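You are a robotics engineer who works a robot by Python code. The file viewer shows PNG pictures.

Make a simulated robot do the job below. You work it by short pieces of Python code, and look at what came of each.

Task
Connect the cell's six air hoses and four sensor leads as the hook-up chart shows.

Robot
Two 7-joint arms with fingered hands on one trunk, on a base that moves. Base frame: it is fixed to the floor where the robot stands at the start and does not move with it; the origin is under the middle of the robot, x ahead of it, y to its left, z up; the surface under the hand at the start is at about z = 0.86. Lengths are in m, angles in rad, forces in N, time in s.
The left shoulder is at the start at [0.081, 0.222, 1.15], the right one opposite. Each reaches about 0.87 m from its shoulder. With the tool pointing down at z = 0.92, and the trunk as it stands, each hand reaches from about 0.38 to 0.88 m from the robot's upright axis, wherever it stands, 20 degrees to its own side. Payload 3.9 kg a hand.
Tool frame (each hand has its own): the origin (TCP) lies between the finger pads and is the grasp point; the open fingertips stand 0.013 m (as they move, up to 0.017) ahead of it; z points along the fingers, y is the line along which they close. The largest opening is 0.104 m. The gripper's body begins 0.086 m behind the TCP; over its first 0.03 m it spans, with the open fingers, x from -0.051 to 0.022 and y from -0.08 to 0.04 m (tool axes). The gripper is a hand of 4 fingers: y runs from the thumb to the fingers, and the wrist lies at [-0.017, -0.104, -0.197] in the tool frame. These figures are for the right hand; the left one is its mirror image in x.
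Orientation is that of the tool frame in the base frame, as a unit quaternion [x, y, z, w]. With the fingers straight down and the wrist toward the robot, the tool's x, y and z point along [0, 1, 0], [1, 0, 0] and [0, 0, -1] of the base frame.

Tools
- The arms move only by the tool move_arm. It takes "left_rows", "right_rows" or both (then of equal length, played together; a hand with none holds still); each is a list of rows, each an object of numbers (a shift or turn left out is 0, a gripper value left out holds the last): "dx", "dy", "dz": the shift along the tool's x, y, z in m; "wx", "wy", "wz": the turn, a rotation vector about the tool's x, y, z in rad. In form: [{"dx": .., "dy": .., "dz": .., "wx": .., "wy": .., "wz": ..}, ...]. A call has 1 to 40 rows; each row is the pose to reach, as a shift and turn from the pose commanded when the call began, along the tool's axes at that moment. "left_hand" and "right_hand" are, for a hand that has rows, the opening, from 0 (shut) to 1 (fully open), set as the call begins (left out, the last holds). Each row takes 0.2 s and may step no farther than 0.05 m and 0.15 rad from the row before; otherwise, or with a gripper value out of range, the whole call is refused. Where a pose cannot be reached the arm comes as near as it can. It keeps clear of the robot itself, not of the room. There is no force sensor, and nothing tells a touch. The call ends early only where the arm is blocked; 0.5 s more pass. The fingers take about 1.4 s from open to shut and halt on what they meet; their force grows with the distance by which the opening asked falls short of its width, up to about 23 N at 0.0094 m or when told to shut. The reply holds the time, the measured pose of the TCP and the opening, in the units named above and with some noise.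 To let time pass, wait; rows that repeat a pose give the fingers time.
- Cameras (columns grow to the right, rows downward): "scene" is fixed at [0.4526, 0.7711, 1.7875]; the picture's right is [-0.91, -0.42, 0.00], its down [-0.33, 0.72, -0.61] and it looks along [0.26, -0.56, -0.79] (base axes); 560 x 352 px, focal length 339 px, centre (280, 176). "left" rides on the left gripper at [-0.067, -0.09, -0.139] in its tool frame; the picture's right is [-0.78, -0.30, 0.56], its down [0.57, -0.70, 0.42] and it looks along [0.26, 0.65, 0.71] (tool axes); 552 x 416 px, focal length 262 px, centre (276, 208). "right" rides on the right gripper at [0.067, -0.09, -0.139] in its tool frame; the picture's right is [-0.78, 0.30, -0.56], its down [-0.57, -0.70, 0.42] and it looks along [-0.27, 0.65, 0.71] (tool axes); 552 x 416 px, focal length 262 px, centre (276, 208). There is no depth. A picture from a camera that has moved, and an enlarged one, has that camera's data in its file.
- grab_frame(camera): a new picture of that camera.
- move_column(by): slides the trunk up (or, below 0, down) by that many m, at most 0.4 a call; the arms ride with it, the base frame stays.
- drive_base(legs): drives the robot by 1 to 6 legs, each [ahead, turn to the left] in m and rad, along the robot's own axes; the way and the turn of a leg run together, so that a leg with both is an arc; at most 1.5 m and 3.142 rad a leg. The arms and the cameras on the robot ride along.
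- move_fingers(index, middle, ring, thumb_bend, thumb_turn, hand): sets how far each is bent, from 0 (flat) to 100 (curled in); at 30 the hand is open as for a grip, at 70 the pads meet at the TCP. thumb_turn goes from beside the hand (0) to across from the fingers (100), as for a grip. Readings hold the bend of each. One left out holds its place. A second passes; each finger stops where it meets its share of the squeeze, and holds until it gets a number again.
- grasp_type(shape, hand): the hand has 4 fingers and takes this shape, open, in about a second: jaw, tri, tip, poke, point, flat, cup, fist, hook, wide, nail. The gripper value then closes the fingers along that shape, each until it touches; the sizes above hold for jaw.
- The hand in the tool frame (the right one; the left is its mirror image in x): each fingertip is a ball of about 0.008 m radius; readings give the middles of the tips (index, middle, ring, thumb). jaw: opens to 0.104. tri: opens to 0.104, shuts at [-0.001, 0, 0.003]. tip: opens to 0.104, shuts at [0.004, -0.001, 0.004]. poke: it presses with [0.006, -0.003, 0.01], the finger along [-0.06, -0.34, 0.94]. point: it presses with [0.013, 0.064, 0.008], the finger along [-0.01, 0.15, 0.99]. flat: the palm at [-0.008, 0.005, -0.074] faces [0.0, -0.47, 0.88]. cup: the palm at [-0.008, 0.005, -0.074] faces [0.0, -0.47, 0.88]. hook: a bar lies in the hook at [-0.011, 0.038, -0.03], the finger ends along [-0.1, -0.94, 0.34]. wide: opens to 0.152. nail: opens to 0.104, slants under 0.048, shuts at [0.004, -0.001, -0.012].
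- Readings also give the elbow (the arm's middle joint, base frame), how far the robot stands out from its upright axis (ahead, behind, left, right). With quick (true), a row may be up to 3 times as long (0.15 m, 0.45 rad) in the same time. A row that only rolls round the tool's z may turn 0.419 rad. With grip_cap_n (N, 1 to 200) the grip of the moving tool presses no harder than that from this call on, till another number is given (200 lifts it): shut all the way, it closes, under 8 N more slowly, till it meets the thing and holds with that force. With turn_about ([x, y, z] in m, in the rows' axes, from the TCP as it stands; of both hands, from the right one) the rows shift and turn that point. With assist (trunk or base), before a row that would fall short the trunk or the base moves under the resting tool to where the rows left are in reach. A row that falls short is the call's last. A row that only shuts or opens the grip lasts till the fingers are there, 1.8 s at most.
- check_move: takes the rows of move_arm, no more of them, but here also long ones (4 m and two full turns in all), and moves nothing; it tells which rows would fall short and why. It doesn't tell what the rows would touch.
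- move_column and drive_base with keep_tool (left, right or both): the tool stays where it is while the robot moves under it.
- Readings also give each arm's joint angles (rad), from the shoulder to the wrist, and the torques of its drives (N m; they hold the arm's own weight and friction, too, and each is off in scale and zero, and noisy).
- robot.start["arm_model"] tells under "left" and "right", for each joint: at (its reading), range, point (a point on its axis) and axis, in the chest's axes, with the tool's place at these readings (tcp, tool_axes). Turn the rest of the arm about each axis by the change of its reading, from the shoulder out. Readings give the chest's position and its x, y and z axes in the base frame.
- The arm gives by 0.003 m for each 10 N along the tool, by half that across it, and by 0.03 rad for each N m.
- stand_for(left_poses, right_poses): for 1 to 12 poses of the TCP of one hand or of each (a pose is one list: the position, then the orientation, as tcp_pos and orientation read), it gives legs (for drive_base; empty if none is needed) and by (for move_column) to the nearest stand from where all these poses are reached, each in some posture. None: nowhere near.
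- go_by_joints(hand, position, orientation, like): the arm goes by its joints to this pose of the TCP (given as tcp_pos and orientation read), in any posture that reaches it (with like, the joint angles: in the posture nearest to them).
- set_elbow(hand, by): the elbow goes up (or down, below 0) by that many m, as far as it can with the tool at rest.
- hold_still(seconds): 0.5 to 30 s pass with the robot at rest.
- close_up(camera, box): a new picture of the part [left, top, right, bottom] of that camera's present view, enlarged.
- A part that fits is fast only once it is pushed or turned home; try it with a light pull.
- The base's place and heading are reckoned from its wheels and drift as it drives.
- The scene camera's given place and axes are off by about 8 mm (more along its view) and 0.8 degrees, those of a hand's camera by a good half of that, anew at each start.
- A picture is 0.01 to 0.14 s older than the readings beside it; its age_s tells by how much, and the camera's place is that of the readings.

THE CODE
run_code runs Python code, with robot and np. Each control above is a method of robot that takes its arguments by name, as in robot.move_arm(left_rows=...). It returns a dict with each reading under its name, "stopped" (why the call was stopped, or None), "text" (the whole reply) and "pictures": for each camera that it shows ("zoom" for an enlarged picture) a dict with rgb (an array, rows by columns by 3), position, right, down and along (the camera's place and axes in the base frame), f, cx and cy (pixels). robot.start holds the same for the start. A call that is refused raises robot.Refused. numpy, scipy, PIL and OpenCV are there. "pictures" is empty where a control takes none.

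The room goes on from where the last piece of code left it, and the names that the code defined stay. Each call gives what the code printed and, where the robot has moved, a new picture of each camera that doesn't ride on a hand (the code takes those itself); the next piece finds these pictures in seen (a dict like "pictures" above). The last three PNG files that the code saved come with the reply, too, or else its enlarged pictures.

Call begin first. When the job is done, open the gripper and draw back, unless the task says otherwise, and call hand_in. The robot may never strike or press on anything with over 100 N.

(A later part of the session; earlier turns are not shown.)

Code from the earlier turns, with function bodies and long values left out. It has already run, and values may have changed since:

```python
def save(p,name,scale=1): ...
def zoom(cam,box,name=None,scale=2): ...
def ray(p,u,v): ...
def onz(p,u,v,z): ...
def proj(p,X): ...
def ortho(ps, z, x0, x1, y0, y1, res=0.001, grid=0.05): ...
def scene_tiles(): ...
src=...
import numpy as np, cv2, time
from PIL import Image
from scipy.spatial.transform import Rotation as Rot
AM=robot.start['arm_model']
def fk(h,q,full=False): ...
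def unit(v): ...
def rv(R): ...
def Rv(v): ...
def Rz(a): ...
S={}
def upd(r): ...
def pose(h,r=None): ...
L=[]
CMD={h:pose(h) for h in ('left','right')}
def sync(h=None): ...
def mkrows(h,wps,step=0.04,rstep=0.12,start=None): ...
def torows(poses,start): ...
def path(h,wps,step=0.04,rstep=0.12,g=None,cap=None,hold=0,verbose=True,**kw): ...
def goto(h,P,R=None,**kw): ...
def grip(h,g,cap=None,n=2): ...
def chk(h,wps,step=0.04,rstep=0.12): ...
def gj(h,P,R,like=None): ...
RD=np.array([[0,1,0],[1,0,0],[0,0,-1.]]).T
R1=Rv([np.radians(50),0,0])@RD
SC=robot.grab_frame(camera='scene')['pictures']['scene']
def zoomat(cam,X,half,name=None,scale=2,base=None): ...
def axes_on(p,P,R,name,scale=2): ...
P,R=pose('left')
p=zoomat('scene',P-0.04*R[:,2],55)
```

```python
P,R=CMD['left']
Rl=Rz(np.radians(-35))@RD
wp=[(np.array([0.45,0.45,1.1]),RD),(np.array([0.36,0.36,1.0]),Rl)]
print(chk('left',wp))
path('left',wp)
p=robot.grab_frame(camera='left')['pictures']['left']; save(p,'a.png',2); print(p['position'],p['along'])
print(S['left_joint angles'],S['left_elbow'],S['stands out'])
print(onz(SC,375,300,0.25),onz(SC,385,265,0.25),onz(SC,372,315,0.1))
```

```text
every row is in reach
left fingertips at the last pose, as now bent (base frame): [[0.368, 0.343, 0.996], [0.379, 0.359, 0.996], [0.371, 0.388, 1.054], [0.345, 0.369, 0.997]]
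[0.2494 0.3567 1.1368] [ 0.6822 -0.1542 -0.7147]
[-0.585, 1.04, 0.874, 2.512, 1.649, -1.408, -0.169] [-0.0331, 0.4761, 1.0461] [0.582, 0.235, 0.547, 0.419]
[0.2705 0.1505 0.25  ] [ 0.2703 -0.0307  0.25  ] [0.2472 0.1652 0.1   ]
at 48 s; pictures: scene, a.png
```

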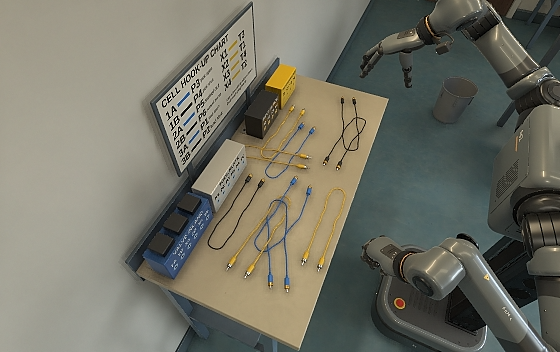

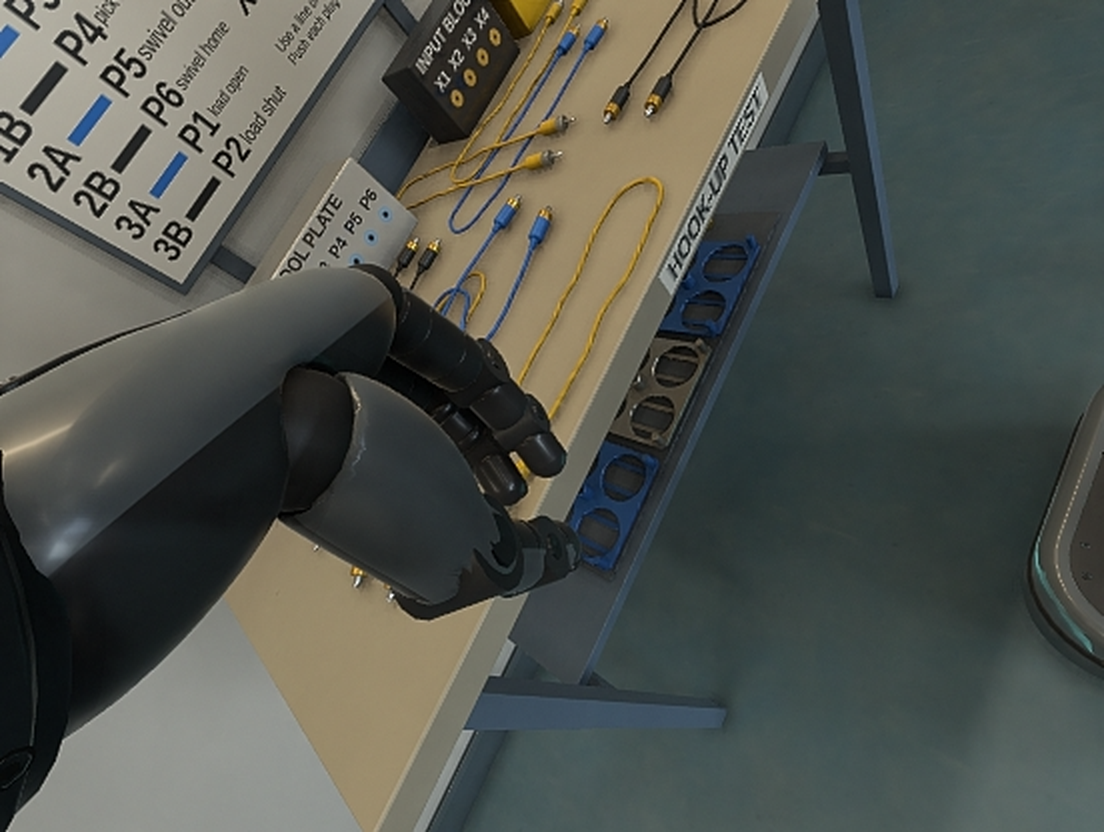

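```python
print(onz(p,885/2,293/2,0),onz(p,720/2,715/2,0),onz(p,823/2,145/2,0.25),onz(p,585/2,680/2,0.25),onz(p,1030/2,580/2,0.2))
def fkJ(h,q):
    m=AMn[h]; R=np.eye(3); t=np.zeros(3); pts=np.zeros((7,3)); ax=np.zeros((7,3))
    for i in range(7):
        a=m['axis'][i]; p=m['point'][i]
        pts[i]=R@p+t; ax[i]=R@a
        Ri=cv2.Rodrigues(a*(q[i]-m['at'][i]))[0]
        t=R@(p-Ri@p)+t; R=R@Ri
    P=R@m['tcp']+t; RT=R@m['R']
    J=np.vstack([np.cross(ax,P-pts).T,ax.T])
    return P,RT,J,pts
AMn={h:dict(axis=np.array([unit(a) for a in AM[h]['axis']]),point=np.array(AM[h]['point']),at=np.array(AM[h]['at']),tcp=np.array(AM[h]['tcp']),R=np.array(AM[h]['tool_axes']).T,lo=np.array(AM[h]['range'])[:,0],hi=np.array(AM[h]['range'])[:,1]) for h in AM}
def ik(h,P,R,q0,it=60,center=0.3):
    m=AMn[h]; q=np.array(q0,float); mid=(m['lo']+m['hi'])/2; hr=(m['hi']-m['lo'])/2
    for k in range(it):
        p,r,J,pts=fkJ(h,q)
        e=np.r_[P-p,0.3*cv2.Rodrigues(R@r.T)[0].ravel()]; J=J.copy(); J[3:]*=0.3
        Jp=J.T@np.linalg.inv(J@J.T+1e-4*np.eye(6))
        dq=Jp@e
        if k<it-8: 
            u=(q-mid)/hr
            dq+=(np.eye(7)-Jp@J)@(-center*u**5/hr*2)
        n=np.abs(dq).max()
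        if n>0.4: dq*=0.4/n
        q=np.clip(q+dq,m['lo'],m['hi'])
    return q,np.linalg.norm(e),np.minimum(q-m['lo'],m['hi']-q).min(),pts
rng=np.random.default_rng(0)
def ikall(h,P,R,n=8):
    m=AMn[h]; out=[]
    for i in range(n):
        q,e,mg,pts=ik(h,P,R,rng.uniform(m['lo']*0.8+m['hi']*0.2,m['lo']*0.2+m['hi']*0.8),it=40)
        if e<1e-3: out.append((mg,q,pts))
    out.sort(key=lambda t:-t[0]); return out
def Rgrasp(h,opt,yaw,a,roll=0):
    s=1 if (h=='left')==(opt=='A') else -1
    dT=np.array([s*np.cos(a),0,np.sin(a)]); uT=np.array([s*np.sin(a),0,-np.cos(a)])
    MT=np.stack([dT,np.cross(uT,dT),uT],1)
    return Rz(yaw)@Rv([roll,0,0])@MT.T
t=time.time()
for opt,a in [('A',0),('A',25),('A',45),('B',0),('B',30)]:
  for cz in [1.146,1.3]:
    s=''
    for y in [0.55,0.4,0.25,0.1,-0.05,-0.2,-0.35]:
        o=ikall('left',np.array([0.85-0.2,y,0.9-cz]),Rgrasp('left',opt,0,np.radians(a)),5)
        s+=' %5.2f'%(o[0][0] if o else -1)
    print(opt,a,cz,s)
print(time.time()-t)
```

```text
[ 0.6054 -0.4144  0.    ] [0.5689 0.5496 0.    ] [ 0.7655 -0.6042  0.25  ] [0.7214 0.5915 0.25  ] [0.2329 0.1431 0.2   ]
A 0 1.146  -1.00 -1.00  0.54  0.88  0.69 -1.00 -1.00
A 0 1.3  -1.00 -1.00  0.26  0.86  0.26 -1.00 -1.00
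A 25 1.146  -1.00  0.86  1.11  1.14  0.94  0.66 -1.00
A 25 1.3  -1.00  0.76  1.07  1.05  0.90  0.37 -1.00
A 45 1.146   0.63  1.03  1.03  0.94  0.75  0.66 -1.00
A 45 1.3  -1.00  1.03  1.12  1.07  0.73  0.47 -1.00
B 0 1.146   0.61  0.53  0.13  0.02 -1.00 -1.00 -1.00
B 0 1.3   0.66  0.72  0.30  0.26 -1.00 -1.00 -1.00
B 30 1.146   0.70  0.65  0.60  0.54  0.09 -1.00 -1.00
B 30 1.3   0.75  0.67  0.62  0.62  0.04 -1.00 -1.00
8.954814672470093
at 48 s; pictures: none, as the robot has not moved
```

```python
goto('left',[0.42,0.36,1.12],RD)
r=upd(robot.drive_base(legs=[[0.2,0.0]])); print(r['text']); sync()
upd(robot.move_column(by=0.08)); sync()
print(S['chest position'],S['chest axes'],S['robot x, y, heading'])
```

```text
clock: 52.0
left_tcp_pos: [0.6196, 0.3565, 1.1164]
left_orientation: [0.709, 0.705, 0.001, 0.0]
left_gripper_width: 0.0174
left_shape: tri
left_bend: [64.0, 64.0, 95.0, 63.0, 100.0]
left_fingertips: [[-0.0083, 0.0157, 0.0036], [0.0115, 0.0165, 0.004], [0.0295, -0.0069, -0.0539], [0.0002, -0.0175, 0.0026]]
left_joint angles: [-0.497, 1.475, 1.009, 2.417, 1.539, -1.45, 0.663]
left_joint torques: [4.53, 9.12, 6.45, -2.97, -1.05, 0.59, -0.01]
left_elbow: [0.2304, 0.5132, 1.156]
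right_tcp_pos: [0.7028, -0.0324, 1.2403]
right_orientation: [0.709, 0.706, -0.001, 0.0]
right_gripper_width: 0.1033
right_shape: jaw
right_bend: [30.0, 30.0, 30.0, 30.0, 98.0]
right_fingertips: [[0.0117, 0.0597, 0.0025], [-0.0109, 0.0604, 0.0038], [-0.0347, 0.0596, 0.0003], [-0.0001, -0.0603, 0.0008]]
right_joint angles: [1.784, 0.949, -0.869, 1.621, -1.763, 1.806, -2.135]
right_joint torques: [15.52, 4.08, 8.44, -2.72, 0.17, -0.47, -0.14]
right_elbow: [0.5173, -0.3472, 1.2876]
trunk travel left (down, up): [-0.603, 0.337]
robot x, y, heading: [0.1941, 0.0011, -0.007]
stands out: [0.584, 0.235, 0.581, 0.42]
chest position: [0.198, 0.0004, 1.15]
chest axes: [[1.0, -0.0055, -0.0018], [0.0055, 1.0, -0.0001], [0.0018, 0.0001, 1.0]]
[0.1966, 0.0, 1.2302] [[1.0, -0.0056, -0.0003], [0.0056, 1.0, -0.0001], [0.0003, 0.0001, 1.0]] [0.194, 0.0011, -0.007]
at 54 s; pictures: scene
```

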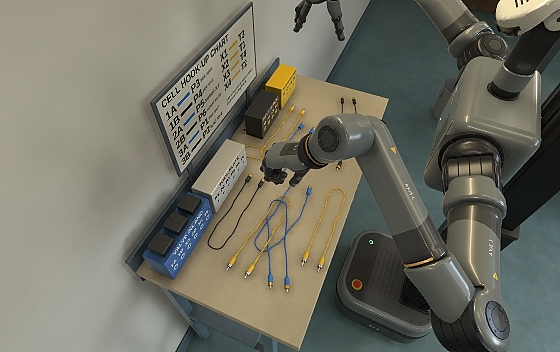

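```python
def cam(h): return robot.grab_frame(camera=h)['pictures'][h]
Ra=Rz(np.radians(20))@Rv([0,np.radians(-20),0])@RD
wp=[(np.array([0.72,0.50,1.0]),Ra)]
print(chk('left',wp)); path('left',wp)
p=cam('left'); save(p,'a.png',2); print(p['position'],p['along'])
zoomat('left',[0.865,0.45,0.9],75,'b.png',base=p)
zoomat('left',[0.745,0.47,0.868],50,'c.png',base=p)
print(S['left_joint angles'])
```

```text
every row is in reach
left fingertips at the last pose, as now bent (base frame): [[0.738, 0.498, 1.003], [0.732, 0.516, 1.003], [0.686, 0.52, 1.05], [0.706, 0.495, 0.993]]
[0.6212 0.3912 1.1007] [ 0.7134  0.5394 -0.4474]
[-0.459, 1.251, 0.168, 2.084, 0.374, -0.761, 1.065]
at 56 s; pictures: scene, a.png, b.png, c.png
```

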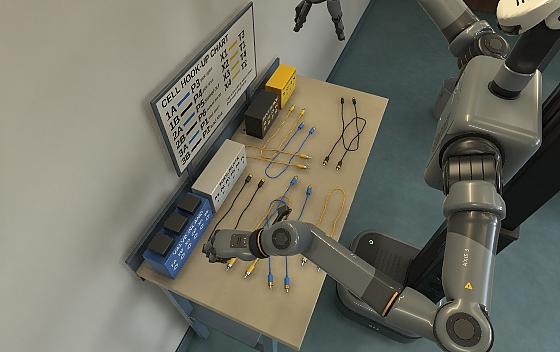

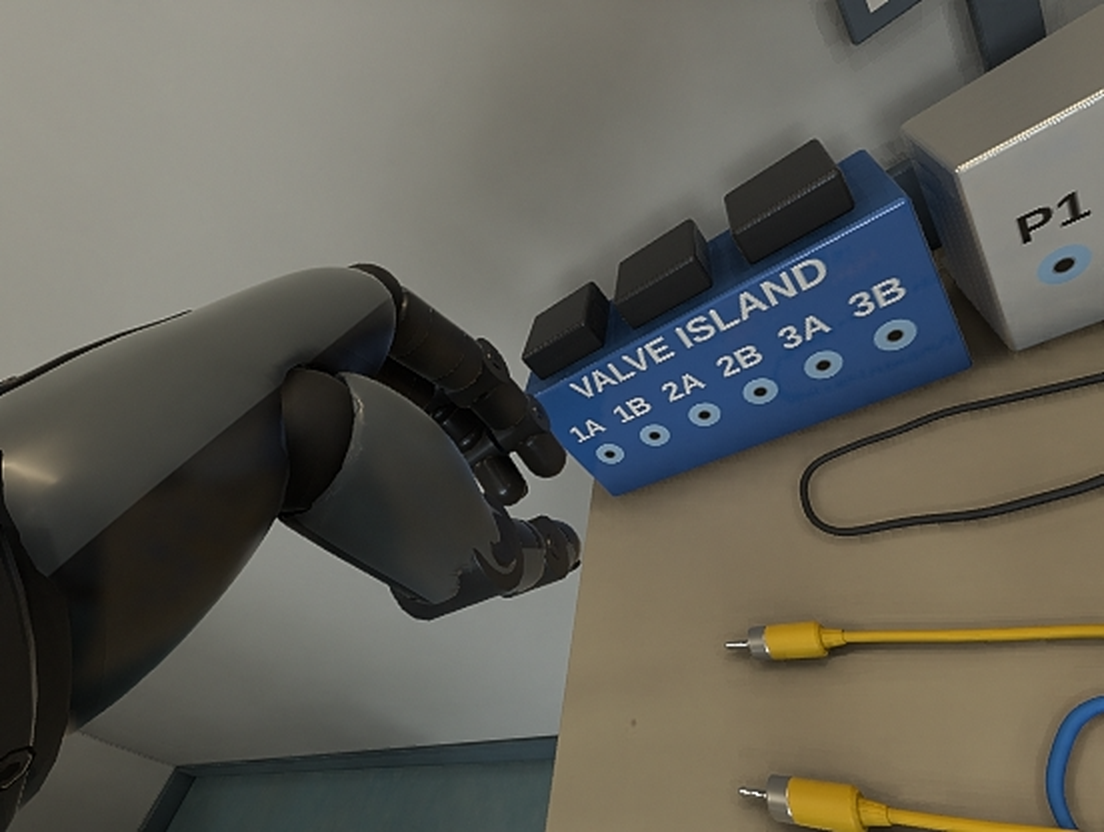

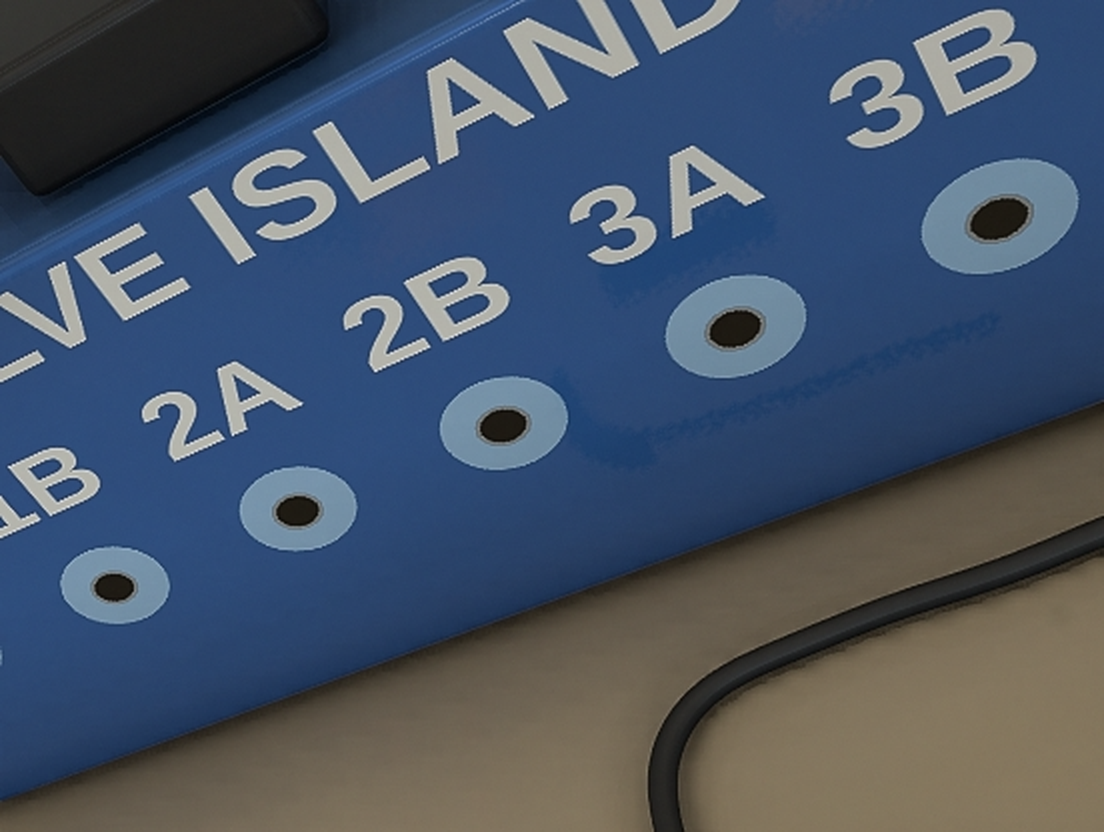

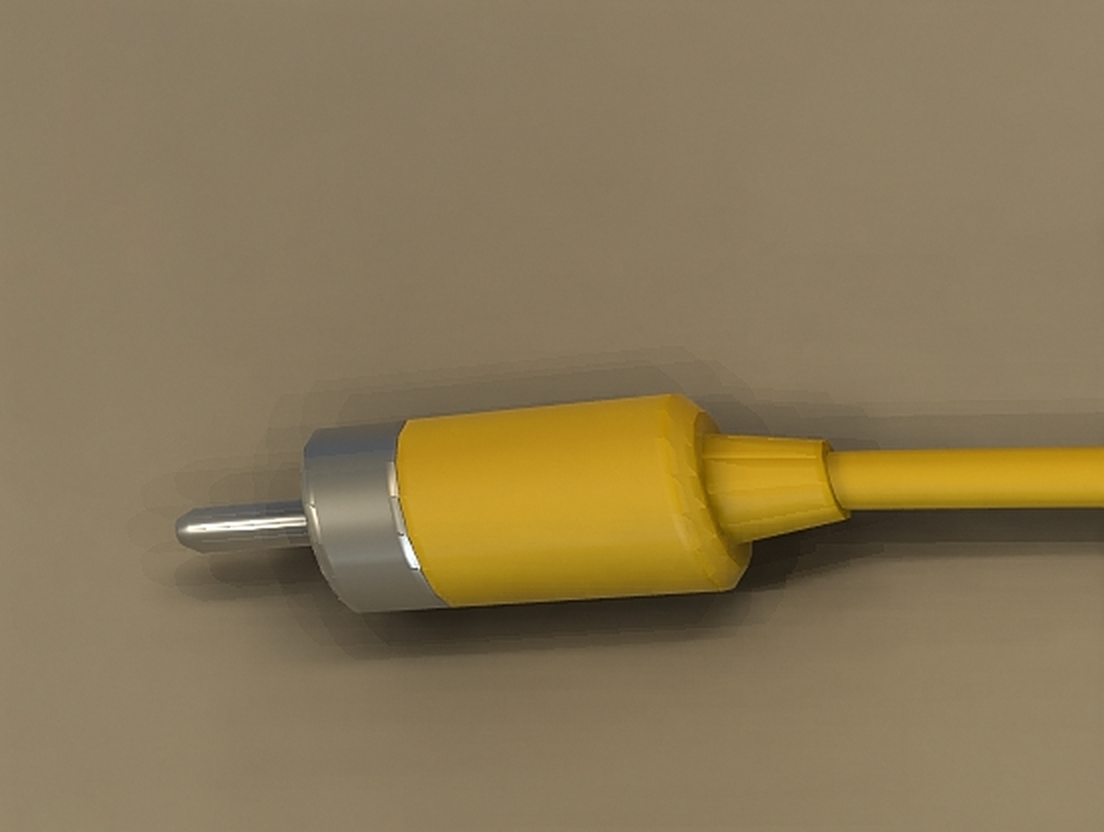

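```python
BLK={'V':[0.868,0.462,0.9],'P':[0.875,0.235,0.9],'X':[0.884,-0.08,0.9],'T':[0.889,-0.26,0.9]}
VIEWS=[]
def inview(p,X,m=10):
    u,v=proj(p,X); H,W=p['rgb'].shape[:2]
    return m<u<W-m and m<v<H-m and (np.asarray(X)-p['position'])@p['along']>0.03
def collect(h):
    p=cam(h); tiles=[]
    for k,c in BLK.items():
        for dy in ([-0.055,0.055] if k in 'VP' else [0]):
            X=np.array(c)+[0,dy,0]
            if inview(p,X):
                d=(X-p['position'])@p['along']
                half=np.clip(0.095/d*p['f'],47,140)
                tiles.append(zoomat(h,X,half,base=p))
    VIEWS.append(dict(h=h,p=p,tiles=tiles,q=S.get(h+'_joint angles')))
    return p
def Ryp(yaw,pitch=0,roll=0): return Rz(np.radians(yaw))@Rv([0,np.radians(-pitch),0])@Rv([np.radians(roll),0,0])@RD
collect('left')
t=time.time()
ims=[]
for P,R in [([0.76,0.56,1.04],Ryp(60,0)),([0.74,0.5,1.02],Ryp(0,10)),([0.72,0.45,1.02],Ryp(-35,20)),([0.76,0.30,1.03],Ryp(-60,0,0)),([0.72,0.30,1.02],Ryp(10,25))]:
    wp=[(np.array(P),R)]; c=chk('left',wp)
    if 'every row' not in c: print(P,c); continue
    path('left',wp); ims.append(collect('left')['rgb'])
print(time.time()-t)
def montage(ims,name,cols=3):
    ims=[np.asarray(i).astype(np.uint8) for i in ims]
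    H=max(i.shape[0] for i in ims); W=max(i.shape[1] for i in ims)
    rows=(len(ims)+cols-1)//cols
    M=np.zeros((rows*H,cols*W,3),np.uint8)
    for k,i in enumerate(ims): M[(k//cols)*H:(k//cols)*H+i.shape[0],(k%cols)*W:(k%cols)*W+i.shape[1]]=i
    Image.fromarray(M).save(name)
montage(ims,'a.png')
```

```text
20.763827800750732
at 66 s; pictures: scene, a.png
```

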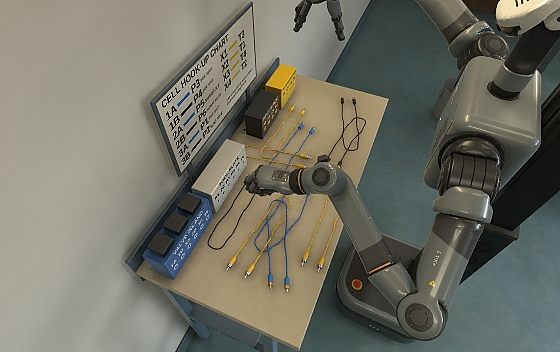

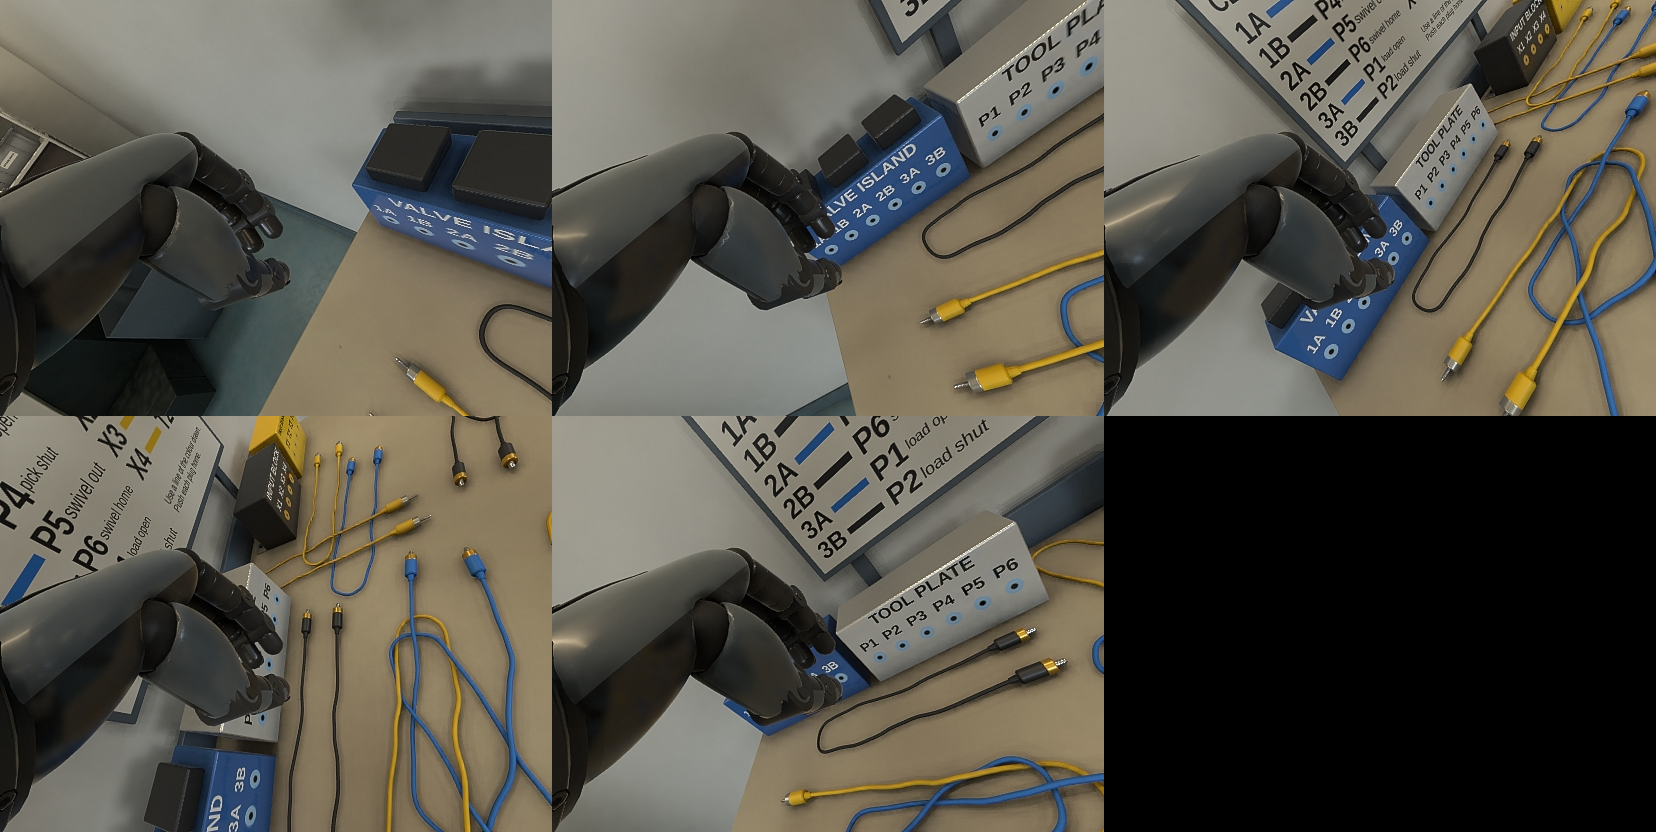

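```python
ims=[]
goto('right',[0.66,-0.35,1.2],RD)
for P,R in [([0.75,0.30,1.02],Ryp(40,10,15)),([0.72,0.14,1.02],Ryp(-25,25)),([0.74,0.02,1.02],Ryp(0,20)),([0.72,-0.06,1.03],Ryp(-35,25)),([0.72,0.1,1.05],Ryp(-70,0,-20)),([0.62,0.4,1.12],Ryp(-10,10))]:
    wp=[(np.array(P),R)]; c=chk('left',wp)
    if 'every row' not in c: print(P,c); continue
    path('left',wp); ims.append(collect('left')['rgb'])
montage(ims,'a.png')
goto('left',[0.55,0.52,1.12],Ryp(10,0))
ims=[]
for P,R in [([0.72,-0.36,1.02],Ryp(-15,20)),([0.75,-0.33,1.03],Ryp(30,10)),([0.74,-0.17,1.02],Ryp(-20,20)),([0.74,-0.15,1.03],Ryp(55,10,20)),([0.73,0.0,1.02],Ryp(20,25)),([0.72,0.1,1.03],Ryp(45,20)),([0.74,-0.05,1.04],Ryp(80,0,0)),([0.62,-0.25,1.12],Ryp(15,10))]:
    wp=[(np.array(P),R)]; c=chk('right',wp)
    if 'every row' not in c: print(P,c); continue
    path('right',wp); ims.append(collect('right')['rgb'])
montage(ims,'b.png')
```

```text
off left [ 0.0605 -0.0985  0.0014] 0.3247372945572212
off right [-0.0061  0.     -0.0027] 0.24657650001146006
off right [ 0.0317 -0.001  -0.0101] 0.24683708896103304
off right [ 0.0357 -0.0014 -0.0124] 0.24645026005988074
off right [ 0.0706 -0.004  -0.0208] 0.2439958945935215
off right [ 0.0934 -0.0067 -0.0264] 0.2480509243890631
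off right [ 0.0556 -0.0048 -0.016 ] 0.24954589135659513
[0.62, -0.25, 1.12] right hand would fall short: row 3, 4, 5, 6, 7, 8, 9, 10 (row 3: joint 3, 5 at its end (1 is at the shoulder); short by 0.024 m and 0.122 rad; another posture of the arm reaches the last pose; with assist the robot looks for a place from which the rows are in reach)
right fingertips at the last pose, as now bent (base frame): [[0.688, -0.203, 1.114], [0.69, -0.226, 1.115], [0.689, -0.25, 1.12], [0.572, -0.22, 1.088]]
at 96 s; pictures: scene, a.png, b.png
```

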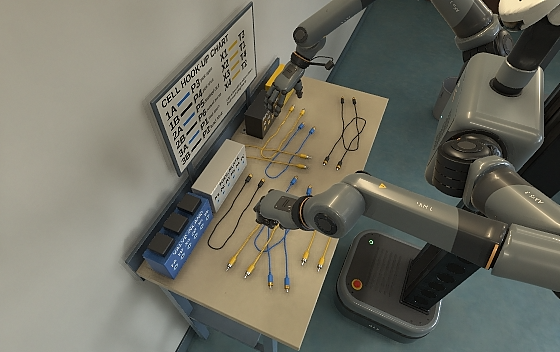

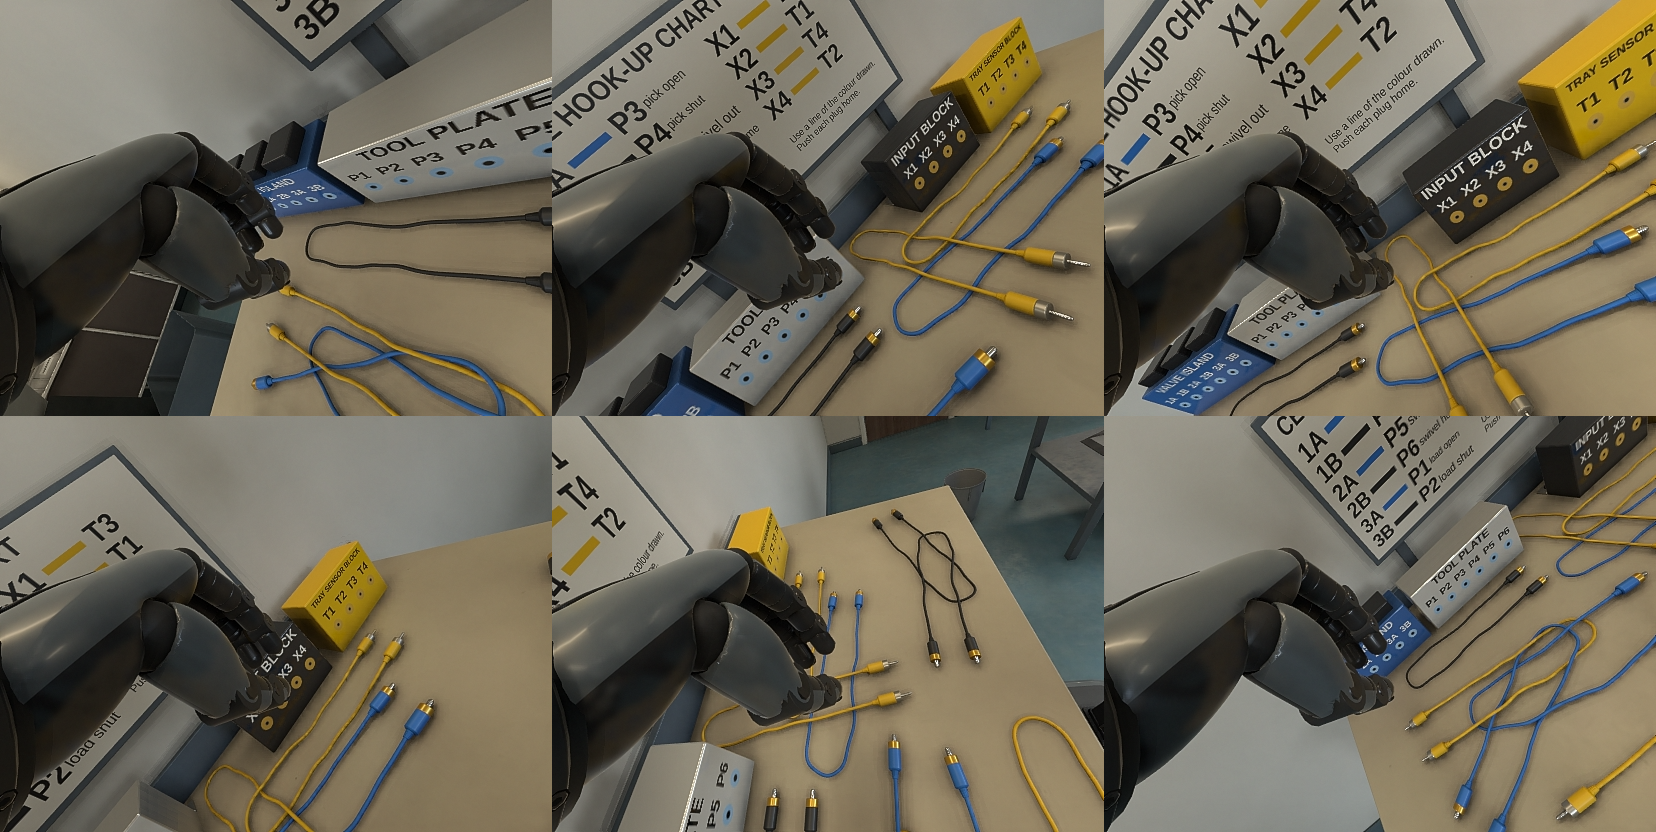

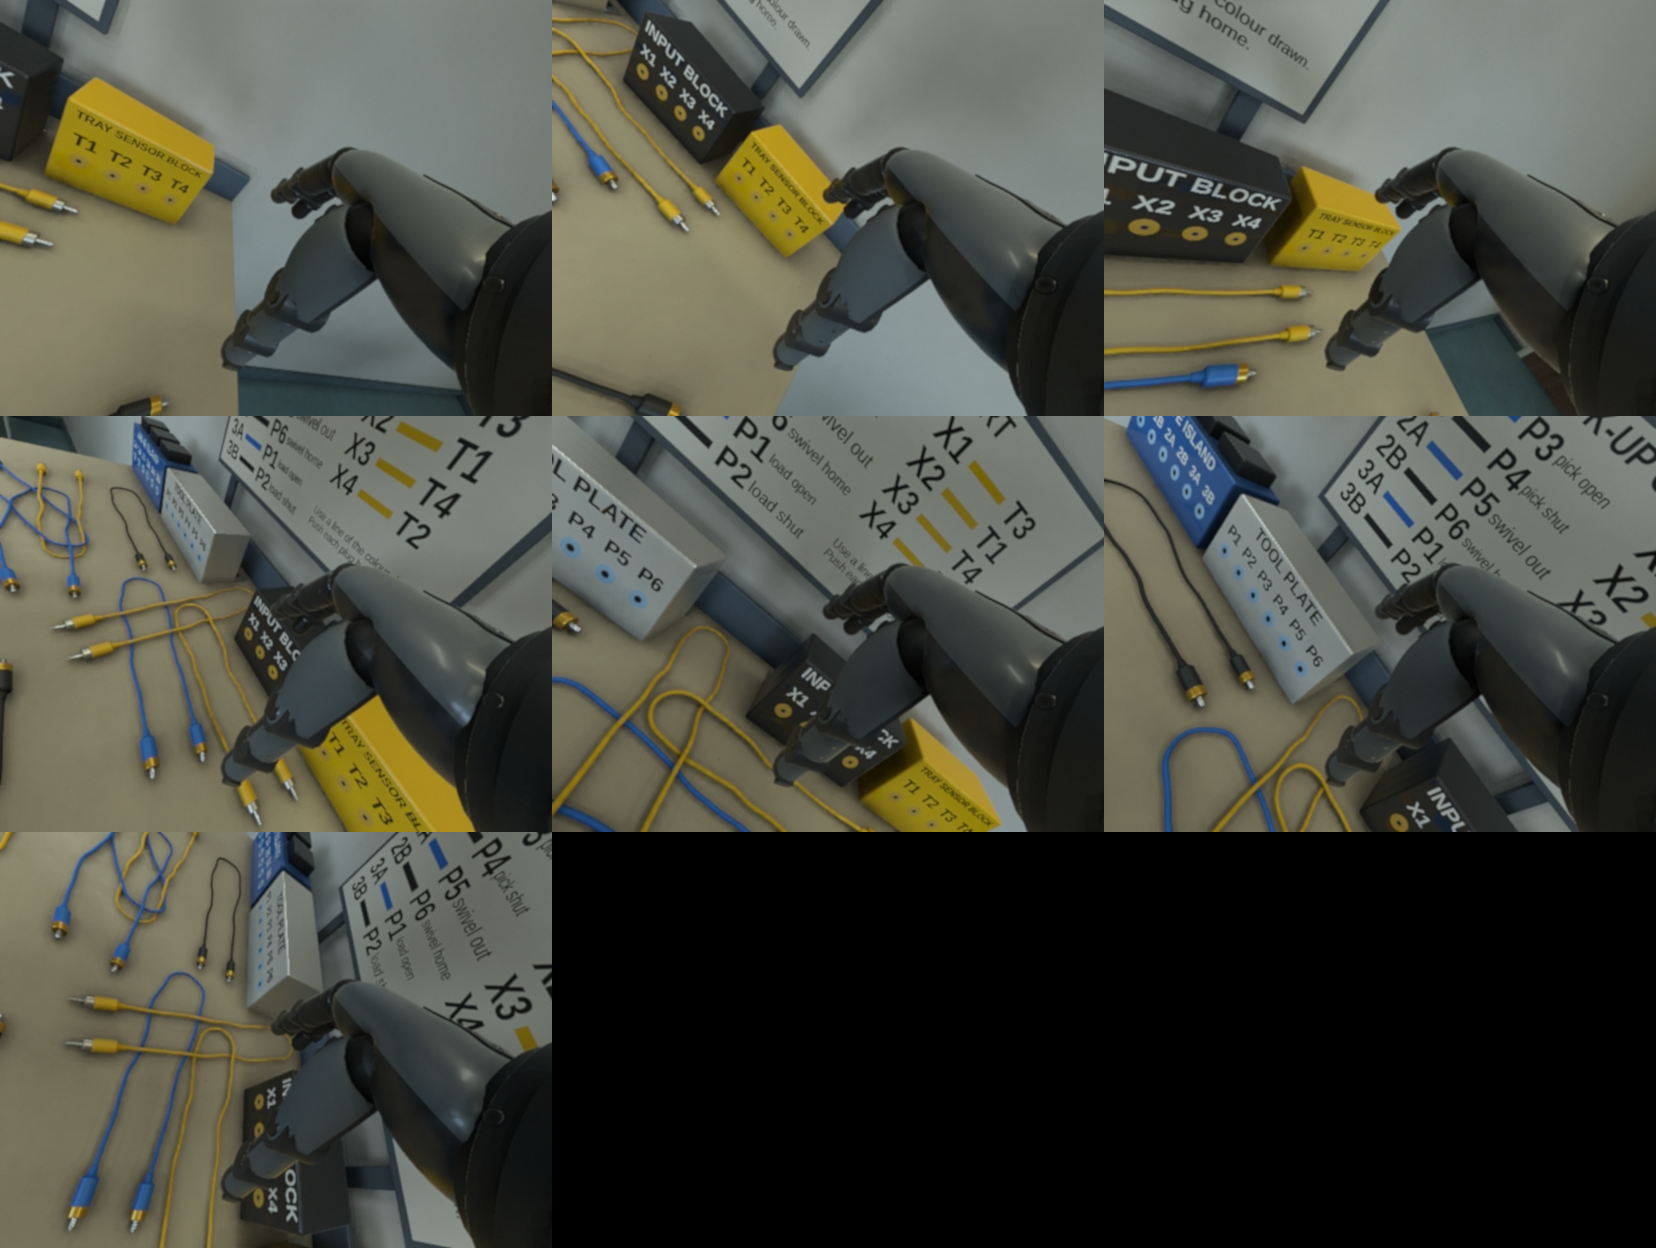

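```python
upd(robot.hold_still(seconds=0.5)); sync()
class Bad(Exception): pass
def path(h,wps,step=0.04,rstep=0.12,g=None,cap=None,hold=0,tol=0.004,check=True,**kw):
    ps=mkrows(h,wps,step,rstep); ps+= [ps[-1]]*hold
    while ps:
        n=0
        while n<min(40,len(ps)) and np.linalg.norm(rv(CMD[h][1].T@ps[n][1]))<2.8: n+=1
        ch,ps=ps[:n],ps[n:]
        a={h+'_rows':torows(ch,CMD[h])}
        if check:
            c=robot.check_move(**a)['text']
            if 'every row' not in c: raise Bad('unreach: '+c[:300])
        if g is not None: a[h+'_hand']=g
        if cap is not None: a['grip_cap_n']=cap
        a.update(kw)
        r=upd(robot.move_arm(**a)); g=None
        CMD[h]=ch[-1]
        P,R=pose(h); e=P-CMD[h][0]; er=np.linalg.norm(rv(R.T@CMD[h][1]))
        if r['stopped'] or np.linalg.norm(e)>tol or er>0.03+10*(tol-0.004):
            sync(h); raise Bad('%s off %s %.3f stopped=%s | %s'%(h,e,er,r['stopped'],r['text'][:200]))
    return True
FX=lambda y: 0.8815-0.027*y
def rectface(p,y0,y1,z0=0.86,z1=0.96,res=0.0004,fx=None):
    fx=fx or FX
    ys=np.arange(y1,y0,-res); zs=np.arange(z1,z0,-res)
    Z,Y=np.meshgrid(zs,ys,indexing='ij')
    P=np.stack([fx(Y),Y,Z],-1)
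    uv=proj(p,P).astype(np.float32)-0.5
    im=np.asarray(p['rgb']).astype(np.uint8)
    w=cv2.remap(im,uv[...,0],uv[...,1],cv2.INTER_CUBIC)
    m=(uv[...,0]>1)&(uv[...,1]>1)&(uv[...,0]<im.shape[1]-2)&(uv[...,1]<im.shape[0]-2)&((P-p['position'])@p['along']>0.02)
    return w,m
def rectview(v,y0=-0.38,y1=0.62,res=0.0007):
    out,m=rectface(v['p'],y0,y1,res=res); out[~m]=0
    for t in v['tiles']:
        w,m=rectface(t,y0,y1,res=res); out[m]=w[m]
    return out
montage([rectview(v) for v in VIEWS[:10]],'a.png',1)
montage([rectview(v) for v in VIEWS[10:]],'b.png',1)
print(S['left_joint angles'],S['right_joint angles'])
```

```text
[1.325, 2.552, -1.456, 2.517, 1.773, -0.548, 0.178] [2.32, 0.517, -2.574, 1.529, -2.688, -0.468, -1.379]
at 97 s; pictures: scene, a.png, b.png
```

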